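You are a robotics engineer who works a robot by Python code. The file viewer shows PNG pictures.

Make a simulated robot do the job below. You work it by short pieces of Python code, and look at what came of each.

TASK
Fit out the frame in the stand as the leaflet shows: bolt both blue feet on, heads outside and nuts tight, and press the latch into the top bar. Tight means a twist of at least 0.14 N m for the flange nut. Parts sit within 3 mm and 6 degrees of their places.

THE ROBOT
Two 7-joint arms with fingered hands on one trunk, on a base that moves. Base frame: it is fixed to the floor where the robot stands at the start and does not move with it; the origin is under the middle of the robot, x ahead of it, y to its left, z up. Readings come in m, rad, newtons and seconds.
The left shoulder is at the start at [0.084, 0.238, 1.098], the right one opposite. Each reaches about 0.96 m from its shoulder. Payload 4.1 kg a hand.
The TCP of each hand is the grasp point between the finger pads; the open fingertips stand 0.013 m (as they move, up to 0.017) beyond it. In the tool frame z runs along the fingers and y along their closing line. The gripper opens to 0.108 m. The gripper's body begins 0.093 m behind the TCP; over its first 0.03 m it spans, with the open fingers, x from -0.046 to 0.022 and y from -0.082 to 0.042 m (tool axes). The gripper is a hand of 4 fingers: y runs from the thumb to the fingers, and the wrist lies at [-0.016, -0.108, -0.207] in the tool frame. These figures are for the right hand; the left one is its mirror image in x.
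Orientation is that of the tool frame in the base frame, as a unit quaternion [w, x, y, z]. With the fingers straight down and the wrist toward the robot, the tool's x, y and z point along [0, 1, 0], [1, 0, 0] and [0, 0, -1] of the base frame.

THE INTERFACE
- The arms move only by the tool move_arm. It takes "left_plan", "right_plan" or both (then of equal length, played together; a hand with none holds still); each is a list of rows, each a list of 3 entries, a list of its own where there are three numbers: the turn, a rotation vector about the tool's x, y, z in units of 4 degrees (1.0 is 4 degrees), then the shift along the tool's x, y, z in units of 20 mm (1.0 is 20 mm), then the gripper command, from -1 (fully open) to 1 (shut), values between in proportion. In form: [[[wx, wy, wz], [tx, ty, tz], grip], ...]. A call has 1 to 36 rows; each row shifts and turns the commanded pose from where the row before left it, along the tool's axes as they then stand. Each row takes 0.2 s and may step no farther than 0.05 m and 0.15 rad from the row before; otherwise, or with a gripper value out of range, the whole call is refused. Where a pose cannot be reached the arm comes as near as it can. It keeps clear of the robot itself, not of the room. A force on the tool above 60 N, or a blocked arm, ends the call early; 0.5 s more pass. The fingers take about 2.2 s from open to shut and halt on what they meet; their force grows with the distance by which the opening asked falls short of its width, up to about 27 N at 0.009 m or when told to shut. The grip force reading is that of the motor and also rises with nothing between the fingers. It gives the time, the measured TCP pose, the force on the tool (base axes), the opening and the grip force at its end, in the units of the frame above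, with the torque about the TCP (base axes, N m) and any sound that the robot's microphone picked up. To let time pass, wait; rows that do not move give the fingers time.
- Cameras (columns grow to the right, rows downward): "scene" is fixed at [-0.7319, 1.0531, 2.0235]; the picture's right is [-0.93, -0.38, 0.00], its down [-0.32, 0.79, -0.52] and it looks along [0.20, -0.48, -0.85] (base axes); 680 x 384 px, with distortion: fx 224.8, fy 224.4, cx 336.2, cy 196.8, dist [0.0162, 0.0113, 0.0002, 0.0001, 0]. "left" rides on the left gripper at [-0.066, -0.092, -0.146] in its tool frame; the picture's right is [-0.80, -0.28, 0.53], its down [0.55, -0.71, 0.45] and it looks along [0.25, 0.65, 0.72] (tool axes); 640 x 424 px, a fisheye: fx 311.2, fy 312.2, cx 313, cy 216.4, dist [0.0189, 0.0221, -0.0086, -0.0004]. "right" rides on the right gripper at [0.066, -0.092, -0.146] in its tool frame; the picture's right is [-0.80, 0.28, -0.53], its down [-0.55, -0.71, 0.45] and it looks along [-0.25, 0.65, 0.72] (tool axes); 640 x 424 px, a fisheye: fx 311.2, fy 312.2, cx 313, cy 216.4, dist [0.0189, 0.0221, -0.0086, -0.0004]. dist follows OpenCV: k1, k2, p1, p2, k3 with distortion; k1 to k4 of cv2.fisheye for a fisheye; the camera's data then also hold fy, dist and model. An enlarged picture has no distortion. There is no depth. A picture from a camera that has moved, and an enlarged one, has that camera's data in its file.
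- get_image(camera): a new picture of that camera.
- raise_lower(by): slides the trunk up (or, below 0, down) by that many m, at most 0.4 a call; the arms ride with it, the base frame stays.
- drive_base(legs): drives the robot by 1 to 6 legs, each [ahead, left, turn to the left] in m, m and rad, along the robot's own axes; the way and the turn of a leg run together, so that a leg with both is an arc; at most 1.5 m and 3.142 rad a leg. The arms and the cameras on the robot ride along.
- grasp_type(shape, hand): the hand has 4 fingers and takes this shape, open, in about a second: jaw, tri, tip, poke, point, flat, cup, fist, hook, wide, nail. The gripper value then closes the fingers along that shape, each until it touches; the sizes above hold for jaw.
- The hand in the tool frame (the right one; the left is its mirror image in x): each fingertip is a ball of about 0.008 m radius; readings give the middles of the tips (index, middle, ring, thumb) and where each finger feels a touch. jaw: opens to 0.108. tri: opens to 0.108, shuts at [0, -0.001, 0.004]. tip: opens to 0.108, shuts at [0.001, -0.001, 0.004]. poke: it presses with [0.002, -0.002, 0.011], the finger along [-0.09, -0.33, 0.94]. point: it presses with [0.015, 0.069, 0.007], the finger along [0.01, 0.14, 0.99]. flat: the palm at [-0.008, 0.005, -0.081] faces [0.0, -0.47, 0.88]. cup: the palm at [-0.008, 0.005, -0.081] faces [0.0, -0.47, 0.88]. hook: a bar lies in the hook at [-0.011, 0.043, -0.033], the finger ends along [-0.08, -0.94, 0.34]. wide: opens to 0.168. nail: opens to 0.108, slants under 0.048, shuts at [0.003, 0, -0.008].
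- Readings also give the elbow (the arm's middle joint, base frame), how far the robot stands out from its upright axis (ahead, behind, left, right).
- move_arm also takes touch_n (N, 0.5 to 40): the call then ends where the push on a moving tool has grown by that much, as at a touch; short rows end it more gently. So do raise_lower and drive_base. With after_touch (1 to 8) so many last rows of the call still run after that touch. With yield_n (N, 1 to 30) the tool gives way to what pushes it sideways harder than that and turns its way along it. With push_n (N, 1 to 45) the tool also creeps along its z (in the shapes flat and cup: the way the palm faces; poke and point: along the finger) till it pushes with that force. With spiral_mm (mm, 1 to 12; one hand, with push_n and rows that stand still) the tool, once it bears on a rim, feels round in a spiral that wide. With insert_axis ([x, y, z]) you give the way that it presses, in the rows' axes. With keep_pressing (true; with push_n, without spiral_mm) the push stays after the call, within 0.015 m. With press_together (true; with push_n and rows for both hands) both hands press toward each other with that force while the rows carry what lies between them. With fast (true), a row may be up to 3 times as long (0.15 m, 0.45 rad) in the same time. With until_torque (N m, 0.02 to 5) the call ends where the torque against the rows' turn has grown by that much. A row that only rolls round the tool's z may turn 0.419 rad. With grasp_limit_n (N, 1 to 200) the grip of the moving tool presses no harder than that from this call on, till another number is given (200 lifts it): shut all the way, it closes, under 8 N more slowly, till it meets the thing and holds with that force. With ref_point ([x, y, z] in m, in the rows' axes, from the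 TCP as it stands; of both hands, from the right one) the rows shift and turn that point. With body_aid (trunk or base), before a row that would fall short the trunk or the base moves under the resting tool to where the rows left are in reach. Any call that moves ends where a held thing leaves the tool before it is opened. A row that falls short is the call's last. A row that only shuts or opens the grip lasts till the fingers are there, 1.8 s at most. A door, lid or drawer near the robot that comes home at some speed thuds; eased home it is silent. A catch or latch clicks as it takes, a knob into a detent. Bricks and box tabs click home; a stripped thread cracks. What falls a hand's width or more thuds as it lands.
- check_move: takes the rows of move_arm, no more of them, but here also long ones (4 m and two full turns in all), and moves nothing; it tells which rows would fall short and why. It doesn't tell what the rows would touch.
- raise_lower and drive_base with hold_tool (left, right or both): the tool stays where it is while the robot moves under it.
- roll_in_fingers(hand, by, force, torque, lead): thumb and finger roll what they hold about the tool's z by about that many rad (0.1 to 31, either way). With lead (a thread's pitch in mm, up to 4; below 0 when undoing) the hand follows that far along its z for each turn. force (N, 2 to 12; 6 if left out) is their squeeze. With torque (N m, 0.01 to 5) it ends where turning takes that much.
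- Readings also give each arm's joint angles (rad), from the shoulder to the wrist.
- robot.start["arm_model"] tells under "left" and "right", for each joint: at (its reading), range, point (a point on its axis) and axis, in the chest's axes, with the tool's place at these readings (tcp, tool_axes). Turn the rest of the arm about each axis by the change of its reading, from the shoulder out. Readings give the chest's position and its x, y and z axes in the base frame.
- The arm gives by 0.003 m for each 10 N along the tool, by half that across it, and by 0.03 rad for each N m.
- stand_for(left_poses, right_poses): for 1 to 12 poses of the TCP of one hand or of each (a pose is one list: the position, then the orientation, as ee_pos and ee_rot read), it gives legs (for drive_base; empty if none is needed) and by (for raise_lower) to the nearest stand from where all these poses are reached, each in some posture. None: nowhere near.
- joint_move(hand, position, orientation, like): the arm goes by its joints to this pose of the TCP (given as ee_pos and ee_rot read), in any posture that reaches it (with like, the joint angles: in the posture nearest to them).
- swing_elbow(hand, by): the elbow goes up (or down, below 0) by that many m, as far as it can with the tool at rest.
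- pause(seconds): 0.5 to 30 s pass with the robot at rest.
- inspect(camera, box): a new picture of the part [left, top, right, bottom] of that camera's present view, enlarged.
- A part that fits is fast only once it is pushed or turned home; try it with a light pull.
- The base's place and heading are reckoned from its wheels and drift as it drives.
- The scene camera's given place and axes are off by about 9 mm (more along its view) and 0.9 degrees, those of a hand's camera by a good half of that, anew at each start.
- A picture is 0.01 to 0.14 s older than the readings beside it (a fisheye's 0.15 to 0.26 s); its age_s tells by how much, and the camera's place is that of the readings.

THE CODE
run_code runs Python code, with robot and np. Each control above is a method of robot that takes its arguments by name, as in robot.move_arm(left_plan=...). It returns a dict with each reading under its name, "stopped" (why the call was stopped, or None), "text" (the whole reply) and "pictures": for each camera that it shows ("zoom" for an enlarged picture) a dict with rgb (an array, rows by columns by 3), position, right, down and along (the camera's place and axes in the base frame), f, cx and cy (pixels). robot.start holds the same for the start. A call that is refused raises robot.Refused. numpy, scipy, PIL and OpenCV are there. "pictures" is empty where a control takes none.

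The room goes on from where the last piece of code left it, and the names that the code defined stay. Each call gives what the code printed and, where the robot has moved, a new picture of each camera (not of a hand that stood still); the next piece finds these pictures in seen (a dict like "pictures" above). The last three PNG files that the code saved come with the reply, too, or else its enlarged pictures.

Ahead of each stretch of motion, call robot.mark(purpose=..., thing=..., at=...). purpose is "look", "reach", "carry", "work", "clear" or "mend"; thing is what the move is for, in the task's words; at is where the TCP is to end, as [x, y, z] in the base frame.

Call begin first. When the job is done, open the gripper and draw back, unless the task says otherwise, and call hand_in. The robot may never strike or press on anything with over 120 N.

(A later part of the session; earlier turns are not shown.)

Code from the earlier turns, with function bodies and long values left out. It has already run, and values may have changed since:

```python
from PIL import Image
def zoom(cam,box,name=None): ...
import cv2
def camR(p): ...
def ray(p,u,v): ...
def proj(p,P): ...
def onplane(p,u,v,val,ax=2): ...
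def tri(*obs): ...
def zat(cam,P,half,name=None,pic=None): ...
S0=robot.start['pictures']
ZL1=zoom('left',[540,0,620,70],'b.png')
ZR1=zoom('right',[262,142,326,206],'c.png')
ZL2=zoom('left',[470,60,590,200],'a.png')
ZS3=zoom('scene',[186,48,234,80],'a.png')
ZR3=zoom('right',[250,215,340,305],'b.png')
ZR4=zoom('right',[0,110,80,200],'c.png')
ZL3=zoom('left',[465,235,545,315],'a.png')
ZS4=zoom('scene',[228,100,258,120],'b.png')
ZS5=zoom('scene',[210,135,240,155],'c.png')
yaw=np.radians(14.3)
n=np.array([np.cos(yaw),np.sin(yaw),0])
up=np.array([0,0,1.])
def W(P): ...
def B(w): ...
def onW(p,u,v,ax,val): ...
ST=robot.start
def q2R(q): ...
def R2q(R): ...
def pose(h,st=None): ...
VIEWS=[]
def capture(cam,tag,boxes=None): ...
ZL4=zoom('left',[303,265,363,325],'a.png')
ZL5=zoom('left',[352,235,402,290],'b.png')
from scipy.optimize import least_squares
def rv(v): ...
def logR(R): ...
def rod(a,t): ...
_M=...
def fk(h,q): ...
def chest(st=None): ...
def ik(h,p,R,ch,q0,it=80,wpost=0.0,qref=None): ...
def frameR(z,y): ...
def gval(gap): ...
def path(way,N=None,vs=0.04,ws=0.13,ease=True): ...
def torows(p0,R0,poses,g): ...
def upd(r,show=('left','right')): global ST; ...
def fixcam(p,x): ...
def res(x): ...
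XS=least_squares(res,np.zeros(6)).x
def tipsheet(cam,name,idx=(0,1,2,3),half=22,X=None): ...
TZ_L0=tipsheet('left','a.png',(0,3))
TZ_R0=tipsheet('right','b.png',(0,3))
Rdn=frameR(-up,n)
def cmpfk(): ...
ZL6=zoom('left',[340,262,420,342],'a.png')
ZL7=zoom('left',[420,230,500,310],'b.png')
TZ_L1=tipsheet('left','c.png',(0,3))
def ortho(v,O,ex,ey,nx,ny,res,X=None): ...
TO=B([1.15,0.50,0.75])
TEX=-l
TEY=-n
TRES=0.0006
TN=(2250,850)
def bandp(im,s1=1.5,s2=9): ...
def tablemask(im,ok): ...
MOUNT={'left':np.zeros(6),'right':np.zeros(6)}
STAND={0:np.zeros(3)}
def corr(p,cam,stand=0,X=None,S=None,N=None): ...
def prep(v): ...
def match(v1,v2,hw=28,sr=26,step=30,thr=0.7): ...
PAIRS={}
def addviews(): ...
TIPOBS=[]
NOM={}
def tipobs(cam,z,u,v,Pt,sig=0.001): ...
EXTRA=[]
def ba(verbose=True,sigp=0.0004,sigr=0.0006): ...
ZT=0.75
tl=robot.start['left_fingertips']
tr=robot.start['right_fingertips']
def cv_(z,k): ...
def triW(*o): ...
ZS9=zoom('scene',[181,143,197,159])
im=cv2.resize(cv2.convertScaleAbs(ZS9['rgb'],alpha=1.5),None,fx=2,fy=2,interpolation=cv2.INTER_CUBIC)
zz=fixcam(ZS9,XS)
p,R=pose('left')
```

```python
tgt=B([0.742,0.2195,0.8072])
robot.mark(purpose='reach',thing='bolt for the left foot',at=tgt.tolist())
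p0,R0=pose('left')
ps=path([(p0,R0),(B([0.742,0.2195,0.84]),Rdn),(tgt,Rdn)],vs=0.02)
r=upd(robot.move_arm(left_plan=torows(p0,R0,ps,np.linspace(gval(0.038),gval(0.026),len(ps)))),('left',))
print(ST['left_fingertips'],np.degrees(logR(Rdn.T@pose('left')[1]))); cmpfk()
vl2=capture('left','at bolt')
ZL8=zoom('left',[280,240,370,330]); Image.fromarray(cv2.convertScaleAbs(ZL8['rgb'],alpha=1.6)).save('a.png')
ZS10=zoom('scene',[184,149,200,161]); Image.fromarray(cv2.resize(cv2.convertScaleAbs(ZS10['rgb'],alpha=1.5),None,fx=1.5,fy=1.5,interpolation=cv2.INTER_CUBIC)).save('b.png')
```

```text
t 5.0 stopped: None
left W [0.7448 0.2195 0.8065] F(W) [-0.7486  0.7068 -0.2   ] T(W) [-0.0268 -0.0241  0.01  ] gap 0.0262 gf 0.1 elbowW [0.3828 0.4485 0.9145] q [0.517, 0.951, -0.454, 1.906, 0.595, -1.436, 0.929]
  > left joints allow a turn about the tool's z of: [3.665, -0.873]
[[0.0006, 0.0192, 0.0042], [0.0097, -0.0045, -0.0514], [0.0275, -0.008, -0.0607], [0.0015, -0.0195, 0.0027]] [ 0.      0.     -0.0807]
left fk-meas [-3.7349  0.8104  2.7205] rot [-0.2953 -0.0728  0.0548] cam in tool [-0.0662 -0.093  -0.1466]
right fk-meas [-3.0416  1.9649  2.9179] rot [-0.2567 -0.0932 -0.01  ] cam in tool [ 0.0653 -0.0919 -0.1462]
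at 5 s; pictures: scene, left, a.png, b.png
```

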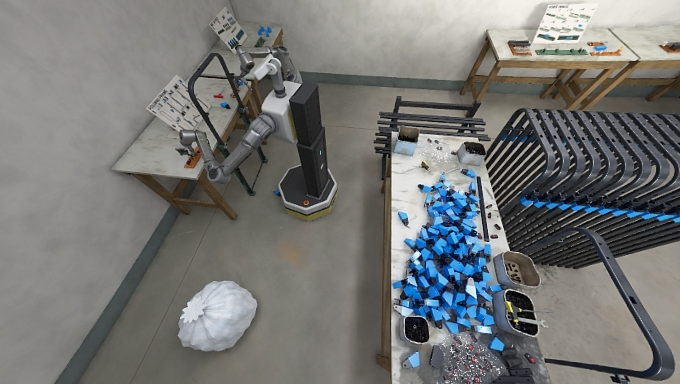

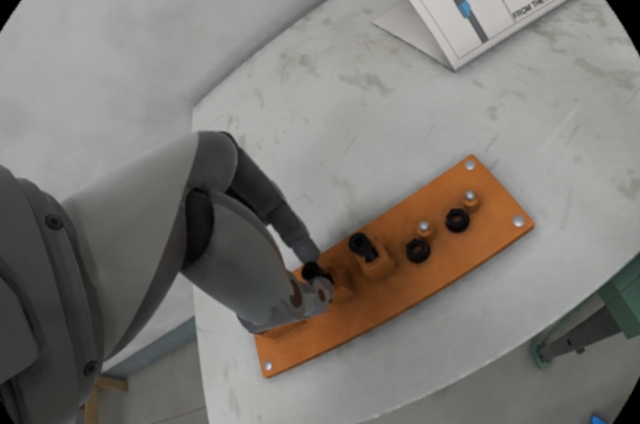

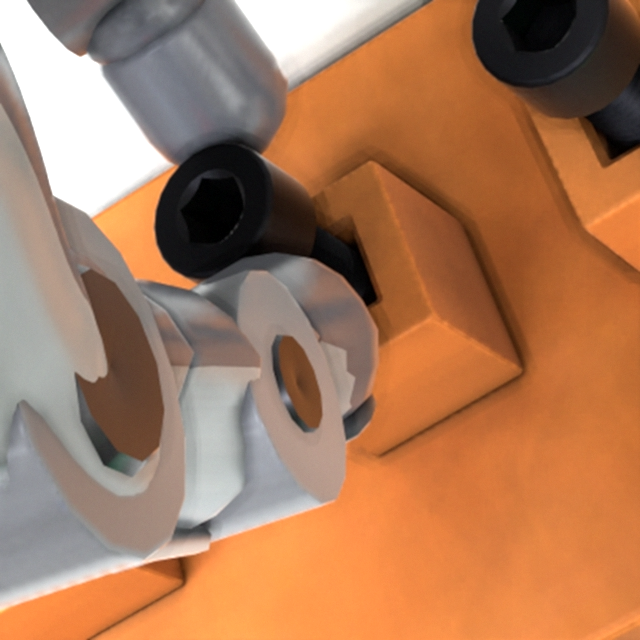

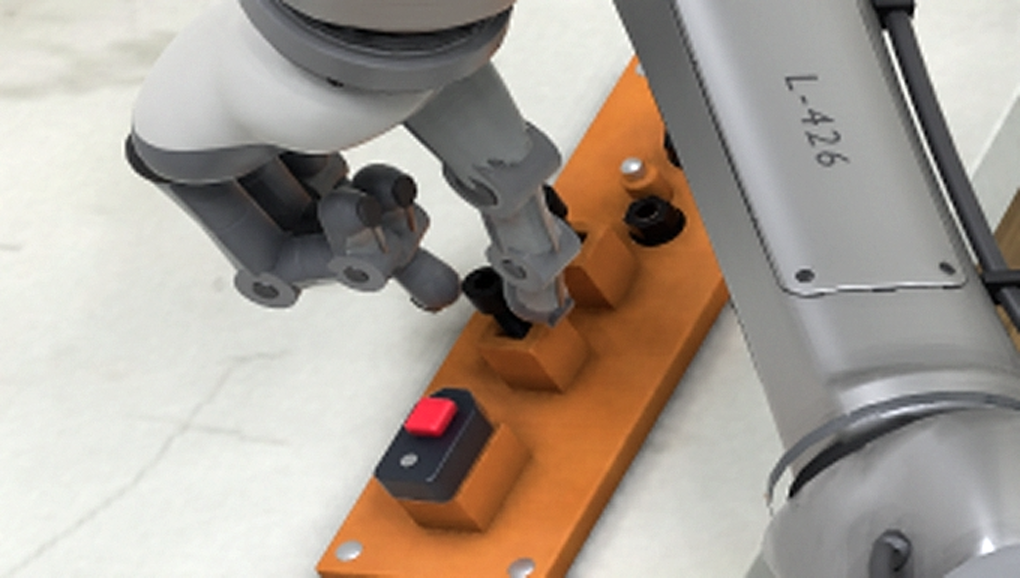

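```python
def zray(z,u,v):
    d=np.array([(u-z['cx'])/z['f'],(v-z['cy'])/z['f'],1]); return d/np.linalg.norm(d)
def extra(*o): EXTRA.append([(k,zray(z,u,v)) for z,k,u,v in o])
extra((ZL4,0,189,343),(ZL6,2,152,333),(ZL8,3,213,209))
extra((ZL4,0,321,377),(ZL6,2,327,411),(ZL8,3,437,320))
extra((ZL4,0,374,406),(ZL6,2,386,446),(ZL8,3,523,371))
extra((ZL3,0,458,289),(ZR4,1,333,409)); extra((ZL1,0,334,526),(ZR1,1,268,409))
addviews(); ba()
NOM['left']=(np.array([-0.0662,-0.092,-0.1464]),NOM['left'][1]); NOM['right']=(np.array([0.0662,-0.092,-0.1464]),NOM['right'][1])
ba()
print('boltA',triW((ZL4,0,189,343),(ZL6,2,152,333),(ZL8,3,213,209)))
def toolfromcam(c,h):
    R=camR(c)@NOM[h][1].T; U,_,Vt=np.linalg.svd(R); R=U@Vt; return c['position']-R@NOM[h][0],R
for v in VIEWS:
    pc,Rc=toolfromcam(v['full'],v['cam']); pm,Rm=pose(v['cam'],v['st']); print(v['cam'],W(pc),W(pm),np.degrees(logR(Rm.T@Rc)))
```

```text
(0, 3) 87; (1, 3) 129; (2, 3) 161; 
left [ -2.4277   3.4112  -6.0062   0.3739   4.3431 -10.1508] +- [1.3418 1.3591 1.6056 0.5793 0.5203 1.8811] 
right [-11.2899   2.3763   6.294   -5.9036  -0.8715  -3.1876] +- [1.5001 1.3045 1.561  0.7409 0.569  1.9394] 
zt 0.7604849116751341 0.00197521342894331 stands {}
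pairs {(0, 1): 0.25, (0, 2): 0.15, (1, 2): 0.26, (0, 3): 0.25, (1, 3): 0.25, (2, 3): 0.26}
tips [[0.1, -0.5, 0.5], [0.8, -0.2, -0.2], [0.3, 2.1, -1.7], [0.3, -0.5, 0.7], [-0.9, -0.5, -0.0]] extra [0.7  0.31 0.28 0.51 0.91]
N [[-0.78  0.02 -0.72  0.16  0.44 -0.58]
 [ 0.07  0.05  0.05  0.   -0.33 -0.04]
 [-0.31  0.16  0.28  0.18 -0.11  0.68]
 [ 1.39  0.05  0.3   0.06 -0.18 -0.15]]

left [ -1.3514   4.2405  -4.2638  -0.2616   3.6426 -11.273 ] +- [1.3731 1.3793 1.635  0.5861 0.5265 1.961 ] 
right [-12.3519   3.2642   8.0636  -5.6235  -0.6654  -4.6955] +- [1.524  1.3301 1.5952 0.7536 0.5747 2.0184] 
zt 0.7617844873486677 0.002053572151790459 stands {}
pairs {(0, 1): 0.25, (0, 2): 0.15, (1, 2): 0.25, (0, 3): 0.25, (1, 3): 0.26, (2, 3): 0.26}
tips [[0.2, -0.4, 0.3], [0.8, -0.1, -0.3], [0.2, 2.3, -1.9], [0.3, -0.7, 0.8], [-0.8, -0.5, 0.1]] extra [0.69 0.31 0.27 0.54 0.9 ]
N [[-0.82  0.03 -0.7   0.12  0.56 -0.62]
 [ 0.1   0.08  0.05  0.04 -0.41 -0.06]
 [-0.31  0.17  0.29  0.23 -0.14  0.68]
 [ 1.39  0.07  0.28  0.11 -0.16 -0.12]]
boltA (array([0.7401, 0.2184, 0.811 ]), array([0.44, 0.12, 0.5 ]))
left [0.6559 0.1608 0.9757] [0.655  0.1611 0.9749] [0. 0. 0.]
right [ 0.4631 -0.3183  0.9983] [ 0.4633 -0.3175  0.9985] [ 0. -0.  0.]
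left [0.7491 0.2187 0.8783] [0.7482 0.219  0.8782] [ 0.0436  0.0666 -0.0054]
left [0.7434 0.2199 0.8066] [0.7448 0.2195 0.8065] [ 0.1456  0.0999 -0.0582]
at 5 s; pictures: none, as the robot has not moved
```

```python
G={'left':1.0,'right':-1.0}
robot.mark(purpose='reach',thing='bolt for the left foot',at=B([0.742,0.2195,0.8072]).tolist())
r=upd(robot.move_arm(left_plan=[[[0,0,0],[0,-0.0012/0.02,0],gval(0.018)],[[0,0,0],[0,0,0],1.0]],grasp_limit_n=16),('left',))
print(ST['left_fingertips']); print(r['text'])
ZL9=zoom('left',[280,240,370,330]); Image.fromarray(cv2.convertScaleAbs(ZL9['rgb'],alpha=1.6)).save('a.png')
ZS11=zoom('scene',[184,149,200,161]); Image.fromarray(cv2.resize(cv2.convertScaleAbs(ZS11['rgb'],alpha=1.5),None,fx=1.5,fy=1.5,interpolation=cv2.INTER_CUBIC)).save('b.png')
```

```text
t 6.7 stopped: None
left W [0.7429 0.2184 0.8067] F(W) [0.6555 0.1425 0.1   ] T(W) [-0.0123 -0.0485 -0.01  ] gap 0.0089 gf 15.5 elbowW [0.3838 0.4467 0.9162] q [0.515, 0.951, -0.454, 1.909, 0.593, -1.438, 0.93]
  > left_touch: [[-0.0001, 0.0051, 0.0039], -, -, [0.002, -0.0072, 0.0026]]
  > left joints allow a turn about the tool's z of: [3.665, -0.873]
[[-0.0009, 0.0084, 0.0042], [0.0093, -0.0039, -0.0558], [0.0274, -0.0068, -0.065], [-0.0005, -0.0115, 0.0022]]
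t: 6.7
left_ee_pos: [0.6659, 0.3951, 0.8067]
left_ee_rot: [0.0, 0.613, 0.79, 0.0]
left_force: [0.6, 0.3, 0.1]
left_torque: [0.0, -0.05, -0.01]
left_finger_gap: 0.0089
left_grip_force: 15.5
left_shape: tip
left_fingertips: [[-0.0009, 0.0084, 0.0042], [0.0093, -0.0039, -0.0558], [0.0274, -0.0068, -0.065], [-0.0005, -0.0115, 0.0022]]
left_touch: [[-0.0001, 0.0051, 0.0039], -, -, [0.002, -0.0072, 0.0026]]
left_joint angles: [0.515, 0.951, -0.454, 1.909, 0.593, -1.438, 0.93]
left_elbow: [0.2616, 0.5277, 0.9162]
right_ee_pos: [0.5277, -0.1934, 0.9987]
right_ee_rot: [-0.001, 0.707, 0.707, 0.0]
right_force: [-0.7, -0.2, 1.2]
right_torque: [0.02, -0.01, -0.02]
right_finger_gap: 0.1075
right_grip_force: 0.0
right_shape: jaw
right_fingertips: [[0.0096, 0.0609, 0.0035], [-0.0101, 0.0616, 0.0032], [-0.0275, 0.0622, 0.0008], [-0.0068, -0.0611, 0.0019]]
right_joint angles: [1.211, 1.166, -0.672, 2.152, -1.937, 1.686, -2.012]
right_elbow: [0.3459, -0.5211, 1.1185]
left joints allow a turn about the tool's z of: [3.665, -0.873]
trunk travel left (down, up): [-0.6, 0.34]
robot x, y, heading: [0.0006, 0.0022, -0.001]
stands out: [0.712, 0.289, 0.611, 0.598]
chest position: [0.0043, 0.0009, 1.0918]
chest axes: [[1.0, -0.0001, -0.004], [0.0001, 1.0, -0.0002], [0.004, 0.0002, 1.0]]
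at 7 s; pictures: scene, left, a.png, b.png
```

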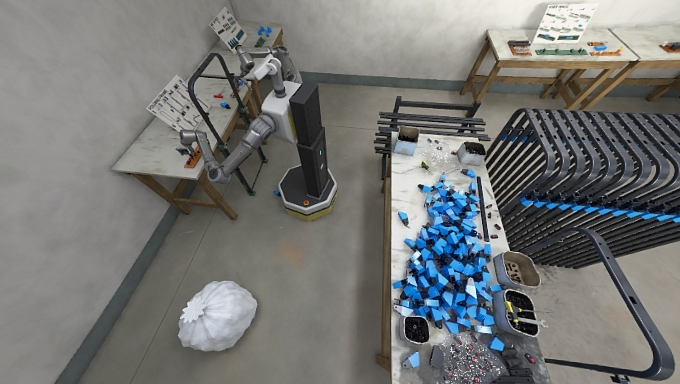

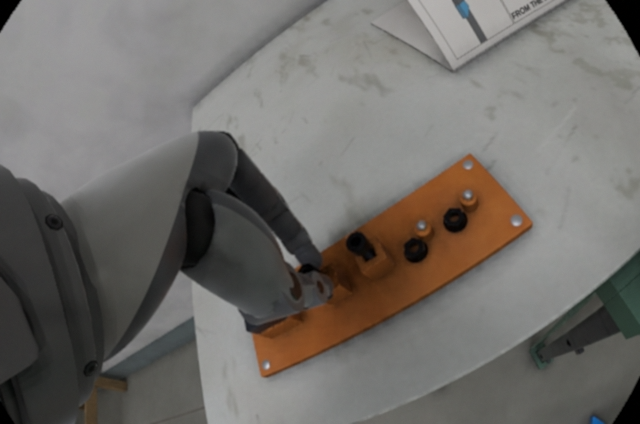

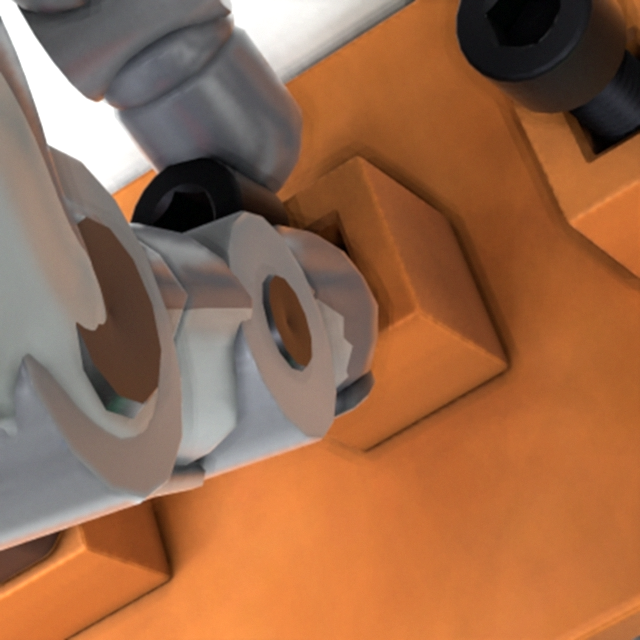

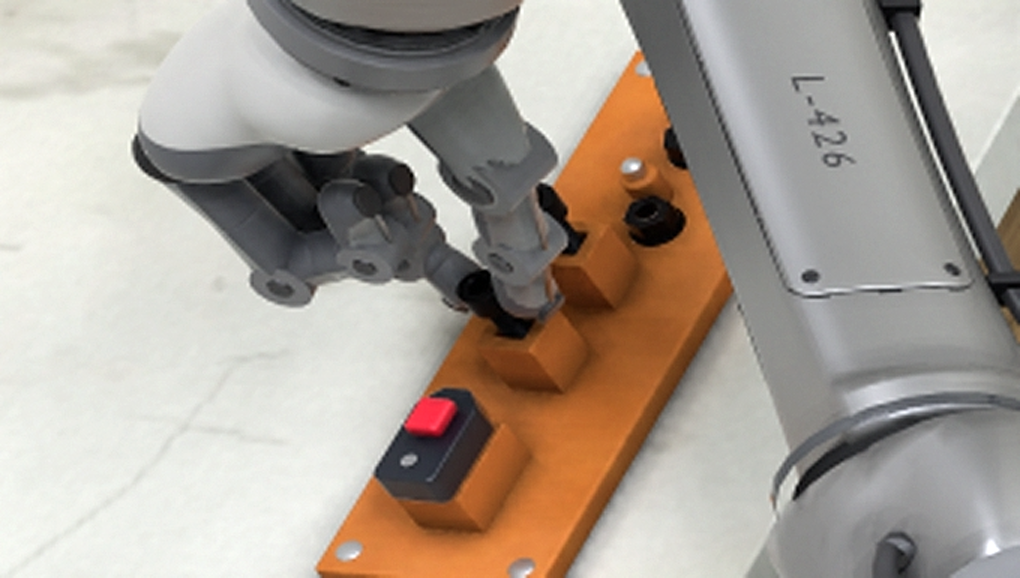

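```python
TIPOBS[:]=[(c,P+np.array([0,0.0025,0]),d,0.0013) for c,P,d,s in TIPOBS]
ba()
bA=triW((ZL4,0,189,343),(ZL6,2,152,333),(ZL8,3,213,209))[0]; print('boltA',bA)
pv1=triW((ZL3,0,458,289),(ZR4,1,333,409))[0]; pv2=triW((ZR3,1,237,347),(ZL1,0,549,573))[0]; f1=triW((ZL1,0,334,526),(ZR1,1,268,409))[0]
print(pv1,pv2,f1)
pts3=np.array([B(pv1),B(pv2),B(f1),B(bA)]); obs=[(ZS5,359,179),(ZS4,359,198),(ZS4,110,128),(ZS9,367,251)]
XS=least_squares(res,np.zeros(6)).x; print(XS,res(XS))
zs=fixcam(ZS3,XS); NL=pv1[0]+0.007+0.02
print('top bar',[onW(zs,u,v,0,NL) for u,v in ((208,255),(306,128),(344,81),(136,339))],'leg hole',onW(zs,507,236,0,NL))
print('R loop',[onW(zs,u,v,0,NL-0.046) for u,v in ((607,321),(622,298))])
z2=cv_(ZL2,0)
for z0 in (1.025,1.03,1.035):
    a=onW(z2,294,402,2,z0); e=onW(z2,262,441,1,a[1]); f=onW(z2,211,491,2,e[2]); s=onW(z2,173,266,2,z0); st=onW(z2,174,244,0,s[0])
    print(z0,'a',a,'hole',onW(z2,138,556,1,f[1]),'leg',onW(z2,140,224,2,st[2]),onW(z2,236,150,2,st[2]))
z1=cv_(ZL1,0)
print('foot2',[onW(z1,*q,2,ZT+0.028) for q in ((540,196),(611,166),(563,205))],'spanner',[onW(z1,u,v,2,ZT+0.017) for u,v in ((425,402),(577,240),(631,224))])
```

```text
left [ -2.6318   2.9625  -6.3012  -0.0757   1.8981 -10.5326] +- [1.487  1.4543 1.9298 0.7881 0.7146 1.9489] 
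right [-10.7948   2.2078   6.1321  -4.2398  -2.6262  -2.7035] +- [1.6353 1.4056 1.8943 1.0177 0.8006 2.1423] 
zt 0.7621983283808299 0.002031925548350309 stands {}
pairs {(0, 1): 0.25, (0, 2): 0.15, (1, 2): 0.25, (0, 3): 0.24, (1, 3): 0.26, (2, 3): 0.26}
tips [[0.5, -0.1, -0.1], [1.0, 0.3, -0.7], [0.6, 2.8, -2.4], [0.2, -1.2, 1.3], [-0.9, -1.1, 0.6]] extra [0.7  0.31 0.27 0.53 0.9 ]
N [[-0.83 -0.05 -0.69 -0.05  0.49 -0.35]
 [ 0.04  0.07  0.05  0.05 -0.29 -0.05]
 [-0.33  0.16  0.28  0.27 -0.08  0.6 ]
 [ 1.35  0.09  0.27  0.12 -0.16 -0.24]]
boltA [0.7415 0.2176 0.8114]
[0.6022 0.0049 0.7222] [ 0.6028 -0.4163  0.7211] [ 0.7066 -0.3747  0.7869]
[ 0.0121 -0.0012  0.0132 -0.0002 -0.0068  0.0012] [ 0.0815 -0.1387 -0.1201  0.1374 -0.1104  0.543   0.0994 -0.7774  1.2088 -0.1207  1.3193 -0.032  -0.9759  0.1759]
top bar [array([ 0.6292, -0.1618,  1.2169]), array([ 0.6292, -0.2898,  1.2188]), array([ 0.6292, -0.3416,  1.2188]), array([ 0.6292, -0.0779,  1.2186])] leg hole [ 0.6292 -0.4337  1.0804]
R loop [array([ 0.5832, -0.4325,  1.0288]), array([ 0.5832, -0.4595,  1.0288])]
1.025 a [0.5839 0.0443 1.025 ] hole [0.5965 0.0532 0.9911] leg [0.6157 0.0282 1.0287] [0.6133 0.0139 1.0287]
1.03 a [0.5819 0.0479 1.03  ] hole [0.5939 0.0564 0.9977] leg [0.6121 0.0326 1.0336] [0.6099 0.019  1.0336]
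1.035 a [0.5799 0.0516 1.035 ] hole [0.5913 0.0596 1.0043] leg [0.6086 0.037  1.0384] [0.6065 0.0241 1.0384]
foot2 [array([ 0.7913, -0.731 ,  0.7902]), array([ 0.7642, -0.7398,  0.7902]), array([ 0.7691, -0.7065,  0.7902])] spanner [array([ 0.7331, -0.5147,  0.7792]), array([ 0.744 , -0.6777,  0.7792]), array([ 0.7224, -0.6784,  0.7792])]
at 7 s; pictures: none, as the robot has not moved
```

```python
def chest_at(bn,bl,hd,dz):
    Rz=rod(up,yaw+np.radians(hd)); return B([bn,bl,0])+Rz@np.array([0.0048,0,1.0933+dz]),Rz@rod(np.array([0,1.,0]),-0.004)
def WR(z,y): return frameR(B(np.array(z,float)),B(np.array(y,float)))
BOX={'legL':([0.609,0.015,0],[0.649,0.035,1.17]),'legR':([0.609,-0.446,0],[0.649,-0.426,1.17]),'top':([0.609,-0.40,1.198],[0.649,-0.01,1.219]),
 'cL':([0.609,-0.03,1.13],[0.649,0.025,1.205]),'cR':([0.609,-0.436,1.13],[0.649,-0.38,1.205]),
 'loopL':([0.581,0.02,1.02],[0.61,0.057,1.033]),'loopR':([0.581,-0.468,1.02],[0.61,-0.431,1.033]),
 'table':([0.662,-0.80,0.66],[1.3,0.385,0.762]),'table2':([0.66,-2.0,0.66],[1.3,-0.84,0.762]),'clampL':([0.58,-0.005,0.70],[0.67,0.056,0.74]),'clampR':([0.58,-0.467,0.70],[0.67,-0.405,0.74]),
 'leaf1':([0.875,-0.39,0.76],[1.05,0.04,0.86]),'leaf2':([0.92,-0.39,0.86],[1.05,0.04,0.96]),'leaf3':([0.96,-0.39,0.96],[1.08,0.04,1.06])}
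def caps(h,pts,p,R):
    sx=1 if h=='right' else -1; T=lambda x,y,z:p+R@np.array([sx*x,y,z])
    return {'upper':(pts[1],pts[3],0.06),'elbow':(pts[3],pts[4],0.07),'fore':(pts[4],pts[5],0.055),'wrist':(pts[5],T(-0.016,-0.108,-0.207),0.055),
      'w2':(T(-0.016,-0.108,-0.207),T(-0.016,-0.06,-0.145),0.05),'palm':(T(-0.013,-0.03,-0.12),T(-0.013,0.012,-0.085),0.038),'fist':(T(-0.02,0.02,-0.07),T(-0.02,0.02,-0.055),0.026),
      'thumb':(T(0,-0.04,-0.08),T(0,-0.022,-0.025),0.014),'index':(T(0.008,0.035,-0.05),T(0.002,0.02,-0.02),0.011),'cam':(T(0.066,-0.092,-0.146),T(0.06,-0.10,-0.17),0.025)}
def clear(C,skip=()):
    best=(9,None,None)
    for k,(a,b,r) in C.items():
        if k in skip: continue
        P=np.array([W(a+(b-a)*t) for t in np.linspace(0,1,12)])
        for bn,(lo,hi) in BOX.items():
            d=np.linalg.norm(np.maximum(0,np.maximum(np.array(lo)-P,P-np.array(hi))),axis=1).min()-r
            if d<best[0]: best=(round(d,3),k,bn)
    return best
def clear2(C1,C2,skip=()):
    best=(9,None,None); t=np.linspace(0,1,10)[:,None]
    for k,(a,b,r) in C1.items():
        for k2,(a2,b2,r2) in C2.items():
            if k in skip and k2 in skip: continue
            d=np.linalg.norm((a+(b-a)*t)[:,None]-(a2+(b2-a2)*t)[None],axis=2).min()-r-r2
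            if d<best[0]: best=(round(d,3),k,k2)
    return best
def sim(h,way,ch,q0,wpost=0.02,skip=(),verbose=True):
    q=np.array(q0); worst=(9,); emax=0; mm=9; out=[]
    for p,R in path(way,vs=0.03,ws=0.1,ease=False):
        q,e,pts=ik(h,p,R,ch,q,it=8,wpost=wpost); C=caps(h,pts,p,R); c=clear(C,skip); emax=max(emax,e); out.append((q,C))
        rng=_M[h]['rng']; mm=min(mm,np.minimum(q-rng[:,0],rng[:,1]-q).min())
        if c[0]<worst[0]: worst=c+(W(p).round(2).tolist(),)
    if verbose: print(h,'err %.3f margin %.2f'%(emax,mm),'q',q.round(2),'elbow',W(pts[3]).round(2),worst)
    return q,out
th=np.radians(72)
Rp2=WR([np.sin(th),0,-np.cos(th)],[0,1,0]); Pp2=B([0.75,-0.725,0.776])
RmL=WR([0,-np.cos(th),np.sin(th)],[1,0,0]); PmL=B([0.60,0.048,0.957])
qr=ST['right_joint angles']; ql=ST['left_joint angles']
for st in ((0,-0.15,-14.3,0),(0,-0.2,0,0),(0,-0.2,0,-0.1),(-0.02,-0.25,0,-0.1),(0,-0.3,10,-0.1)):
    print(st); ch=chest_at(*st); p0,R0=pose('right'); c0=chest(); p1=ch[0]+ch[1]@c0[1].T@(p0-c0[0]); R1=ch[1]@c0[1].T@R0
    q1,_=sim('right',[(p1,R1),(B([0.66,-0.725,0.86]),Rp2),(Pp2,Rp2)],ch,qr)
    q2,_=sim('right',[(Pp2,Rp2),(B([0.55,-0.70,0.88]),Rp2),(B([0.5,-0.2,0.93]),RmL),(PmL-0.06*n,RmL),(PmL,RmL)],ch,q1)
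```

```text
(0, -0.15, -14.3, 0)
right err 0.118 margin 0.03 q [ 1.17  0.63 -1.49  0.06 -2.83 -1.26 -2.97] elbow [ 0.33 -0.61  1.  ] (np.float64(0.007), 'index', 'table', [0.75, -0.72, 0.78])
right err 0.604 margin 0.03 q [ 1.32 -0.37 -2.54  0.16 -2.83  1.98 -2.97] elbow [ 0.35 -0.26  0.94] (np.float64(-0.017), 'wrist', 'table', [0.6, 0.05, 0.96])
(0, -0.2, 0, 0)
right err 0.140 margin 0.03 q [ 0.87  1.23 -1.24  0.93 -2.83 -0.82 -2.97] elbow [ 0.29 -0.76  1.04] (np.float64(-0.012), 'fist', 'loopR', [0.56, -0.46, 0.98])
right err 0.532 margin 0.03 q [ 1.28 -0.37 -2.45  0.07 -2.83  1.88 -2.97] elbow [ 0.36 -0.22  0.93] (np.float64(-0.028), 'wrist', 'clampL', [0.6, 0.05, 0.96])
(0, -0.2, 0, -0.1)
right err 0.143 margin 0.03 q [ 1.06  1.4  -1.38  1.13 -2.83 -0.73 -2.97] elbow [ 0.27 -0.78  1.01] (np.float64(0.007), 'index', 'table', [0.75, -0.72, 0.78])
right err 0.449 margin 0.03 q [ 1.68 -0.37 -2.54  0.34 -2.83  1.9  -2.97] elbow [ 0.38 -0.19  0.95] (np.float64(-0.045), 'wrist', 'legL', [0.57, 0.05, 0.96])
(-0.02, -0.25, 0, -0.1)
right err 0.095 margin 0.03 q [ 1.1   1.37 -1.39  1.21 -2.83 -0.6  -2.97] elbow [ 0.26 -0.82  1.02] (np.float64(0.007), 'index', 'table', [0.75, -0.72, 0.78])
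right err 1.047 margin 0.03 q [ 1.56 -0.37 -1.35  0.06 -1.02 -1.39 -0.12] elbow [ 0.35 -0.23  0.94] (np.float64(-0.031), 'fore', 'legL', [0.6, 0.05, 0.96])
(0, -0.3, 10, -0.1)
right err 0.197 margin 0.03 q [ 0.77  1.64 -1.16  1.5  -2.73 -0.47 -2.97] elbow [ 0.28 -0.87  1.04] (np.float64(-0.005), 'palm', 'loopR', [0.56, -0.42, 0.9])
right err 0.606 margin 0.03 q [ 1.58 -0.37 -1.88  0.08 -2.83  1.88 -2.97] elbow [ 0.37 -0.22  0.93] (np.float64(-0.032), 'wrist', 'legL', [0.6, 0.05, 0.96])
at 7 s; pictures: none, as the robot has not moved
```

```python
rs=np.random.RandomState(0)
def sols(h,p,R,ch,N=24,skip=(),show=True,wpost=0.15):
    rng=_M[h]['rng']; out=[]
    for i in range(N):
        q0=rs.uniform(rng[:,0],rng[:,1])*0.7+0.3*rng.mean(1)
        q,e,pts=ik(h,p,R,ch,q0,it=60,wpost=wpost); q,e,pts=ik(h,p,R,ch,q,it=10)
        if e<0.002 and not any(np.abs(q-o[0]).max()<0.35 for o in out):
            out.append((q,np.minimum(q-rng[:,0],rng[:,1]-q).min(),W(pts[3]),clear(caps(h,pts,p,R),skip)))
    out.sort(key=lambda o:-o[1])
    if show:
        for o in out[:4]: print('   ',o[0].round(2),'m %.2f'%o[1],'elbow',o[2].round(2),o[3])
        if not out: print('    none')
    return out
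for st in ((0,-0.2,0,0),(0,-0.3,0,-0.1),(0,-0.3,-14,-0.1)):
    print('pick2',st); sols('right',Pp2,Rp2,chest_at(*st))
for st in ((0,-0.2,20,-0.1),(0,0.0,0,-0.1),(-0.03,0.15,0,-0.1),(0,0.0,0,0)):
    print('mountL',st); sols('right',PmL,RmL,chest_at(*st),skip=('index','thumb'))
print('start'); sols('right',*pose('right'),chest())
```

```text
pick2 (0, -0.2, 0, 0)
    [ 0.57  1.14 -1.01  1.    0.14  0.75 -0.31] m 0.97 elbow [ 0.25 -0.76  0.97] (np.float64(0.007), 'index', 'table')
    [ 0.49  1.04 -0.69  0.91 -0.24  0.81 -0.11] m 0.87 elbow [ 0.24 -0.74  0.93] (np.float64(0.007), 'index', 'table')
    [ 0.4   0.76  0.2   1.2   1.75 -1.06 -2.52] m 0.49 elbow [ 0.24 -0.69  0.86] (np.float64(0.007), 'index', 'table')
    [ 0.52  0.5   0.62  1.2   1.32 -1.38 -2.53] m 0.47 elbow [ 0.29 -0.62  0.83] (np.float64(0.007), 'index', 'table')
pick2 (0, -0.3, 0, -0.1)
    [ 0.4   0.97 -0.27  1.28 -0.96  0.69  0.52] m 1.24 elbow [ 0.23 -0.84  0.81] (np.float64(0.007), 'index', 'table')
    [ 0.51  1.2  -0.72  1.39 -0.31  0.45  0.14] m 1.12 elbow [ 0.23 -0.88  0.88] (np.float64(0.007), 'index', 'table')
    [ 0.6   1.29 -0.94  1.48  0.08  0.37 -0.16] m 1.03 elbow [ 0.23 -0.88  0.92] (np.float64(0.007), 'index', 'table')
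    [ 0.36  0.89 -0.03  1.67  1.6  -0.77 -2.  ] m 0.85 elbow [ 0.22 -0.83  0.79] (np.float64(0.007), 'index', 'table')
pick2 (0, -0.3, -14, -0.1)
    [ 1.01  1.   -1.31  1.29  0.12  0.42 -0.16] m 1.23 elbow [ 0.23 -0.87  0.92] (np.float64(0.007), 'index', 'table')
    [ 0.82  0.86 -0.84  1.13 -0.61  0.59  0.31] m 1.09 elbow [ 0.22 -0.85  0.85] (np.float64(0.007), 'index', 'table')
    [ 0.73  0.78 -0.45  1.47  1.72 -0.69 -2.09] m 0.91 elbow [ 0.22 -0.83  0.82] (np.float64(0.007), 'index', 'table')
    [ 1.54  0.96 -2.02  1.1  -2.35 -0.66  2.81] m 0.19 elbow [ 0.29 -0.83  1.06] (np.float64(0.007), 'index', 'table')
mountL (0, -0.2, 20, -0.1)
    [ 0.98 -0.07 -0.92  0.79 -1.66 -1.71 -1.04] m 0.30 elbow [ 0.41 -0.19  0.79] (np.float64(0.014), 'palm', 'legL')
    [ 0.77 -0.22 -0.64  1.21  1.07  1.43  1.78] m 0.18 elbow [ 0.35 -0.18  0.74] (np.float64(0.014), 'palm', 'legL')
mountL (0, 0.0, 0, -0.1)
    [ 0.92  0.07 -1.14  1.17 -1.56 -1.63 -1.02] m 0.38 elbow [ 0.39 -0.19  0.77] (np.float64(0.014), 'palm', 'legL')
    [ 0.71 -0.07 -0.79  1.18 -1.95 -1.35 -0.97] m 0.33 elbow [ 0.33 -0.16  0.72] (np.float64(0.014), 'palm', 'legL')
    [ 0.57 -0.16 -0.77  1.57  1.12  1.16  1.83] m 0.24 elbow [ 0.28 -0.14  0.69] (np.float64(0.014), 'palm', 'legL')
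mountL (-0.03, 0.15, 0, -0.1)
    [ 0.74  0.35 -0.94  1.42 -1.64 -1.43 -0.93] m 0.58 elbow [ 0.33 -0.16  0.74] (np.float64(0.014), 'palm', 'legL')
    [ 0.49  0.12 -0.64  1.82  1.29  1.04  1.88] m 0.52 elbow [ 0.25 -0.1   0.67] (np.float64(0.014), 'palm', 'legL')
mountL (0, 0.0, 0, 0)
    [ 0.72 -0.06 -0.97  0.92 -1.87 -1.58 -0.78] m 0.34 elbow [ 0.33 -0.16  0.82] (np.float64(0.014), 'palm', 'legL')
    [ 0.54 -0.16 -0.86  1.32  1.05  1.36  2.05] m 0.24 elbow [ 0.27 -0.14  0.78] (np.float64(0.014), 'palm', 'legL')
start
    [ 1.43  1.28 -0.99  2.14 -1.87  1.48 -1.95] m 0.37 elbow [ 0.19 -0.59  1.18] (np.float64(0.112), 'fist', 'loopR')
at 7 s; pictures: none, as the robot has not moved
```

```python
def cur(h):
    c=robot.get_image(camera=h)['pictures'][h]; pc,Rc=toolfromcam(c,h); pm,Rm=pose(h)
    return 0.7*pc+0.3*pm,Rc
def jpath(h,q0,q1,ch,P0,P1,N,ease=True):
    """tool poses along a straight joint path, pinned to the true end poses"""
    w=np.ones(N)
    if ease: w[0]=w[-1]=0.45; w[1]=w[-2]=0.85
    s=np.cumsum(w)/w.sum(); q0=np.array(q0); q1=np.array(q1)
    def F(q):
        p,R,_,_=fk(h,q); return ch[1]@p+ch[0],ch[1]@R
    a,b=F(q0),F(q1); out=[]
    for x in s:
        p,R=F(q0+x*(q1-q0))
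        out.append((p+(1-x)*(P0[0]-a[0])+x*(P1[0]-b[0]),rv((1-x)*logR(P0[1]@a[1].T)+x*logR(P1[1]@b[1].T))@R))
    return out
def rel(P,st):
    """pose P (world) with the base at stand st -> same pose relative to the chest now"""
    c1=chest_at(*st); c0=chest(); M=c0[1]@c1[1].T
    return c0[0]+M@(P[0]-c1[0]),M@P[1]
def rowmax(rows): return max(np.linalg.norm(r[0])*np.radians(4) for r in rows),max(np.linalg.norm(r[1])*0.02 for r in rows)
S1=(-0.02,-0.2,0,0)
th=np.radians(62); Rpre=WR([np.sin(th),0,-np.cos(th)],[0,1,0])
Pr=rel((B([0.63,-0.725,0.90]),Rpre),S1); print(W(Pr[0]))
q1,e,_=ik('right',*Pr,chest(),[0.57,1.14,-1.01,1.2,0.14,0.75,-0.31]); print(q1,e)
r0=cur('right'); l0=cur('left')
N=24
pr=jpath('right',ST['right_joint angles'],q1,chest(),r0,Pr,N)
print([W(p).round(2).tolist() for p,R in pr[::3]])
_=sim('right',[r0]+pr,chest(),ST['right_joint angles'])
Rins=WR([0,-1,0],[1,0,0])
Pl=rel((B([0.47,-0.2+0.17,1.02]),WR([0.25,-1,-0.25],[1,0,0])),S1); print(W(Pl[0]))
lift=[(l0[0]+up*z,l0[1]) for z in (0.005,0.014,0.026,0.04,0.056)]
pl=lift+path([lift[-1],(B([0.70,0.235,0.91]),l0[1]),(B([0.56,0.20,0.99]),l0[1]@rv(0.55*logR(l0[1].T@Pl[1]))),Pl],N=N-5)
_=sim('left',[l0]+pl,chest(),ST['left_joint angles'],skip=('index','thumb'))
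rowsR=torows(*r0,pr,np.linspace(-1,gval(0.066),N)); rowsL=torows(*l0,pl,1.0); print(rowmax(rowsR),rowmax(rowsL))
print(robot.check_move(left_plan=rowsL,right_plan=rowsR)['text'])
```

```text
[ 0.4983 -0.668   0.8934]
[ 0.4831  1.6228 -0.9777  1.5573  0.1498  0.5983 -0.0309] 3.1723864087760974e-08
[[0.46, -0.31, 0.99], [0.43, -0.29, 0.97], [0.42, -0.28, 0.97], [0.44, -0.28, 0.98], [0.47, -0.32, 0.99], [0.51, -0.4, 0.98], [0.53, -0.5, 0.95], [0.52, -0.62, 0.91]]
right err 0.000 margin 0.35 q [ 0.28  1.51 -0.63  1.47 -0.18  0.65  0.22] elbow [-0.01 -0.63  1.06] (np.float64(0.069), 'thumb', 'loopR', [0.52, -0.43, 0.97])
[0.516  0.0448 1.0146]
left err 0.147 margin 0.03 q [ 0.05  0.73 -0.03  2.48  0.76 -0.94  1.66] elbow [0.24 0.45 0.81] (np.float64(0.038), 'fist', 'loopL', [0.52, 0.04, 1.01])
(np.float64(0.21132079119555175), np.float64(0.0436073161343976)) (np.float64(0.08591867479026832), np.float64(0.026436515320082503))
every row is in reach
left fingertips at the last pose, as now bent (base frame): [[0.498, 0.17, 1.015], [0.471, 0.226, 1.019], [0.466, 0.238, 1.003], [0.477, 0.167, 1.014]]
right fingertips at the last pose, as now bent (base frame): [[0.646, -0.462, 0.885], [0.655, -0.461, 0.902], [0.661, -0.461, 0.92], [0.652, -0.584, 0.9]]
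at 7 s; pictures: scene
```

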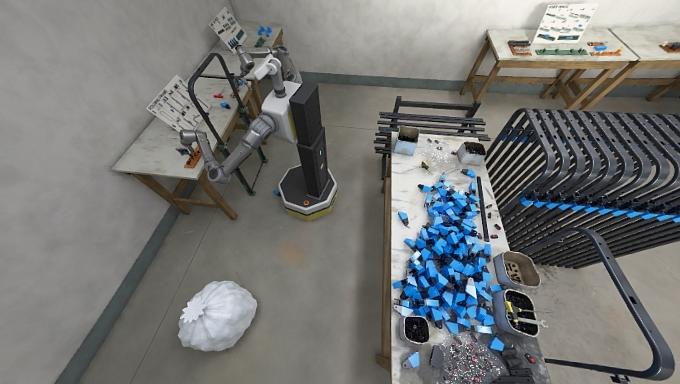

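```python
def plen(way): return sum(np.linalg.norm(logR(a[1].T@b[1])) for a,b in zip(way,way[1:])),sum(np.linalg.norm(a[0]-b[0]) for a,b in zip(way,way[1:]))
pj=jpath('right',ST['right_joint angles'],q1,chest(),r0,Pr,30,ease=False)
pg=path([r0,Pr],N=30,ease=False)
for f in (0.3,0.5,0.7):
    pb=[(g[0],g[1]@rv(f*logR(g[1].T@j[1]))) for g,j in zip(pg,pj)]
    print(f,plen([r0]+pb)); q,o=sim('right',[r0]+pb,chest(),ST['right_joint angles'],wpost=0.0); print('   min|q6|',min(abs(x[0][5]) for x in o))
Pl=rel((B([0.48,-0.2+0.28,1.0]),WR([0.2,-1,-0.3],[1,0,0])),S1); print(W(Pl[0]))
pl=lift+path([lift[-1],(B([0.70,0.225,0.905]),l0[1]@rv(0.15*logR(l0[1].T@Pl[1]))),Pl],N=17)
_=sim('left',[l0]+pl,chest(),ST['left_joint angles'],skip=('index','thumb'))
```

```text
0.3 (np.float64(2.158266172294274), np.float64(0.3667325053034063))
right err 0.067 margin 0.03 q [ 1.43  1.66 -1.85  1.48 -2.83 -0.67 -2.97] elbow [ 0.05 -0.62  1.2 ] (np.float64(0.052), 'palm', 'loopR', [0.48, -0.46, 0.96])
   min|q6| 0.025882885700883294
0.5 (np.float64(4.413526785866438), np.float64(0.3667325053034063))
right err 0.260 margin 0.03 q [ 1.41  1.66 -1.83  1.48 -2.83 -0.66 -2.97] elbow [ 0.04 -0.62  1.19] (np.float64(0.049), 'palm', 'loopR', [0.47, -0.43, 0.96])
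   min|q6| 0.00012212905071179228
0.7 (np.float64(4.493816197049147), np.float64(0.3667325053034063))
right err 0.000 margin 0.35 q [ 0.24  1.47 -0.53  1.45 -0.3   0.67  0.3 ] elbow [-0.02 -0.63  1.05] (np.float64(0.051), 'palm', 'loopR', [0.47, -0.41, 0.97])
   min|q6| 0.6740103790202374
[0.5527 0.1489 0.9945]
left err 0.000 margin 0.05 q [-0.07  0.84  0.32  2.46  1.36 -0.88  1.23] elbow [0.2  0.5  0.84] (np.float64(0.081), 'cam', 'loopL', [0.74, 0.22, 0.87])
at 7 s; pictures: none, as the robot has not moved
```

```python
Pl=rel((B([0.50,-0.2+0.33,0.99]),WR([0.2,-1,-0.35],[1,0,0])),S1); print(W(Pl[0]))
pjj=jpath('right',ST['right_joint angles'],q1,chest(),r0,Pr,60,ease=False); pg=path([r0,Pr],N=60,ease=False)
pjj=[(0.5*a[0]+0.5*b[0],a[1]) for a,b in zip(pjj,pg)]
pr=path([r0]+pjj,vs=0.04,ws=0.142); N=len(pr); print(N,plen([r0]+pr))
lift=[(l0[0]+up*z,l0[1]) for z in (0.003,0.009,0.017,0.026,0.036,0.047,0.058)]
pl=lift+path([lift[-1],(B([0.71,0.23,0.90]),l0[1]@rv(0.12*logR(l0[1].T@Pl[1]))),Pl],N=N-len(lift))
_=sim('right',[r0]+pr,chest(),ST['right_joint angles'],wpost=0.0)
_=sim('left',[l0]+pl,chest(),ST['left_joint angles'],skip=('index','thumb'))
rowsR=torows(*r0,pr,np.linspace(-1,gval(0.066),N)); rowsL=torows(*l0,pl,1.0); print(rowmax(rowsR),rowmax(rowsL))
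c=robot.check_move(left_plan=rowsL,right_plan=rowsR); print(c['text'])
if N<=36 and 'every row is in reach' in c['text']:
    robot.mark(purpose='carry',thing='bolt for the left foot; the right hand turns toward the first blue foot',at=Pl[0].tolist())
    r=upd(robot.move_arm(left_plan=rowsL,right_plan=rowsR))
    for h,P in (('left',Pl),('right',Pr)):
        c=cur(h); print(h,W(c[0]-P[0])*1000,np.degrees(logR(P[1].T@c[1])))
```

```text
[0.5843 0.1925 0.9843]
33 (np.float64(4.489539281340338), np.float64(0.39124471507377595))
right err 0.000 margin 0.35 q [ 0.22  1.44 -0.48  1.43 -0.37  0.69  0.35] elbow [-0.02 -0.63  1.04] (np.float64(0.082), 'palm', 'loopR', [0.45, -0.33, 0.97])
left err 0.000 margin 0.20 q [-0.06  0.89  0.39  2.31  1.53 -0.91  1.04] elbow [0.21 0.51 0.86] (np.float64(0.08), 'cam', 'loopL', [0.74, 0.22, 0.86])
(np.float64(0.14030234709937123), np.float64(0.020290727176449763)) (np.float64(0.050215301217152675), np.float64(0.015450861912970043))
every row is in reach
left fingertips at the last pose, as now bent (base frame): [[0.528, 0.329, 0.984], [0.505, 0.386, 0.994], [0.5, 0.4, 0.979], [0.507, 0.327, 0.984]]
right fingertips at the last pose, as now bent (base frame): [[0.647, -0.462, 0.886], [0.656, -0.461, 0.902], [0.661, -0.461, 0.92], [0.653, -0.584, 0.901]]
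t 8.1 stopped: stopped in row 5 (left hand): the held thing left the tool; the commanded pose is now the measured one
left W [0.7437 0.2206 0.8251] F(W) [ 0.2166 -0.3648  0.7   ] T(W) [-0.0291  0.0074  0.    ] gap 0.0002 gf 15.6 elbowW [0.3855 0.4476 0.9214] q [0.538, 0.965, -0.435, 1.923, 0.623, -1.47, 0.925]
right W [ 0.4545 -0.3259  0.9813] F(W) [-0.6061  0.0513 -1.    ] T(W) [-0.0534 -0.007   0.    ] gap 0.1002 gf 0.1 elbowW [ 0.1789 -0.6041  1.0992] q [1.077, 1.206, -0.609, 2.023, -1.738, 1.62, -1.915]
  > left joints allow a turn about the tool's z of: [3.665, -1.92]
  > right joints allow a turn about the tool's z of: [5.585, -0.873]
  > stopped in row 5 (left hand): the held thing left the tool; the commanded pose is now the measured one
left [ 159.3253   28.6406 -158.3033] [-0.0184 71.0143 -5.6476]
right [-45.0727 341.8684  87.2073] [54.8517 65.8011 91.8907]
at 8 s; pictures: scene, right, left
```

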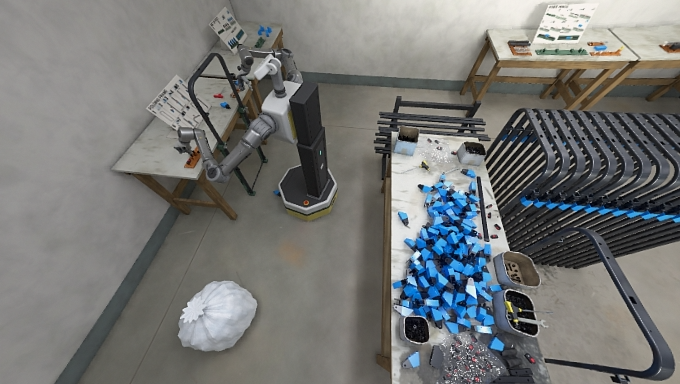

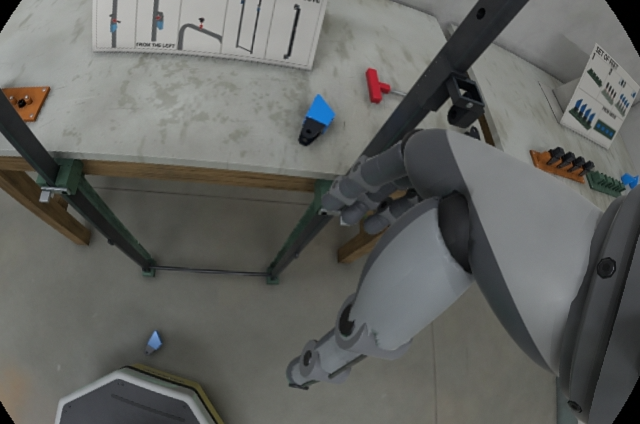

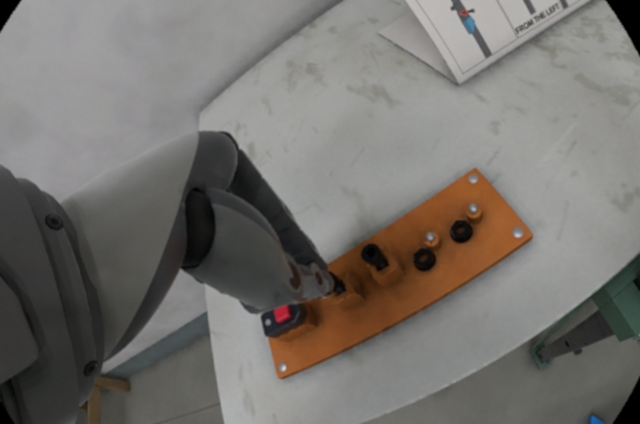

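```python
print(r['text'])
ZL10=zoom('left',[290,240,390,340]); Image.fromarray(cv2.convertScaleAbs(ZL10['rgb'],alpha=1.6)).save('a.png')
ZS12=zoom('scene',[184,149,200,161]); Image.fromarray(cv2.resize(cv2.convertScaleAbs(ZS12['rgb'],alpha=1.5),None,fx=1.5,fy=1.5,interpolation=cv2.INTER_CUBIC)).save('b.png')
ZR5=zoom('right',[425,55,505,145]); Image.fromarray(cv2.convertScaleAbs(ZR5['rgb'],alpha=1.6)).save('c.png')
```

```text
t: 8.1
left_ee_pos: [0.6662, 0.3975, 0.8251]
left_ee_rot: [0.0, 0.613, 0.79, 0.0]
left_force: [0.3, -0.3, 0.7]
left_torque: [-0.03, 0.0, 0.0]
left_finger_gap: 0.0002
left_grip_force: 15.6
left_shape: tip
left_fingertips: [[-0.0032, -0.0002, 0.0031], [0.0089, -0.0036, -0.0528], [0.0265, -0.0073, -0.0619], [-0.0016, -0.0097, 0.0034]]
left_joint angles: [0.538, 0.965, -0.435, 1.923, 0.623, -1.47, 0.925]
left_elbow: [0.263, 0.529, 0.9214]
right_ee_pos: [0.5209, -0.2035, 0.9813]
right_ee_rot: [-0.166, 0.757, 0.632, -0.003]
right_force: [-0.6, -0.1, -1.0]
right_torque: [-0.05, -0.02, 0.0]
right_finger_gap: 0.1002
right_grip_force: 0.1
right_shape: jaw
right_fingertips: [[0.0089, 0.0591, 0.0044], [-0.0092, 0.0595, 0.0039], [-0.0276, 0.0598, 0.0003], [-0.0069, -0.0591, 0.0021]]
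right_joint angles: [1.077, 1.206, -0.609, 2.023, -1.738, 1.62, -1.915]
right_elbow: [0.3226, -0.5412, 1.0992]
left joints allow a turn about the tool's z of: [3.665, -1.92]
right joints allow a turn about the tool's z of: [5.585, -0.873]
trunk travel left (down, up): [-0.599, 0.341]
robot x, y, heading: [0.0006, 0.0023, -0.001]
stands out: [0.714, 0.289, 0.614, 0.62]
chest position: [0.0041, 0.0016, 1.0918]
chest axes: [[1.0, 0.0001, -0.0038], [-0.0001, 1.0, -0.0008], [0.0038, 0.0008, 1.0]]
stopped in row 5 (left hand): the held thing left the tool; the commanded pose is now the measured one
at 9 s; pictures: a.png, b.png, c.png
```

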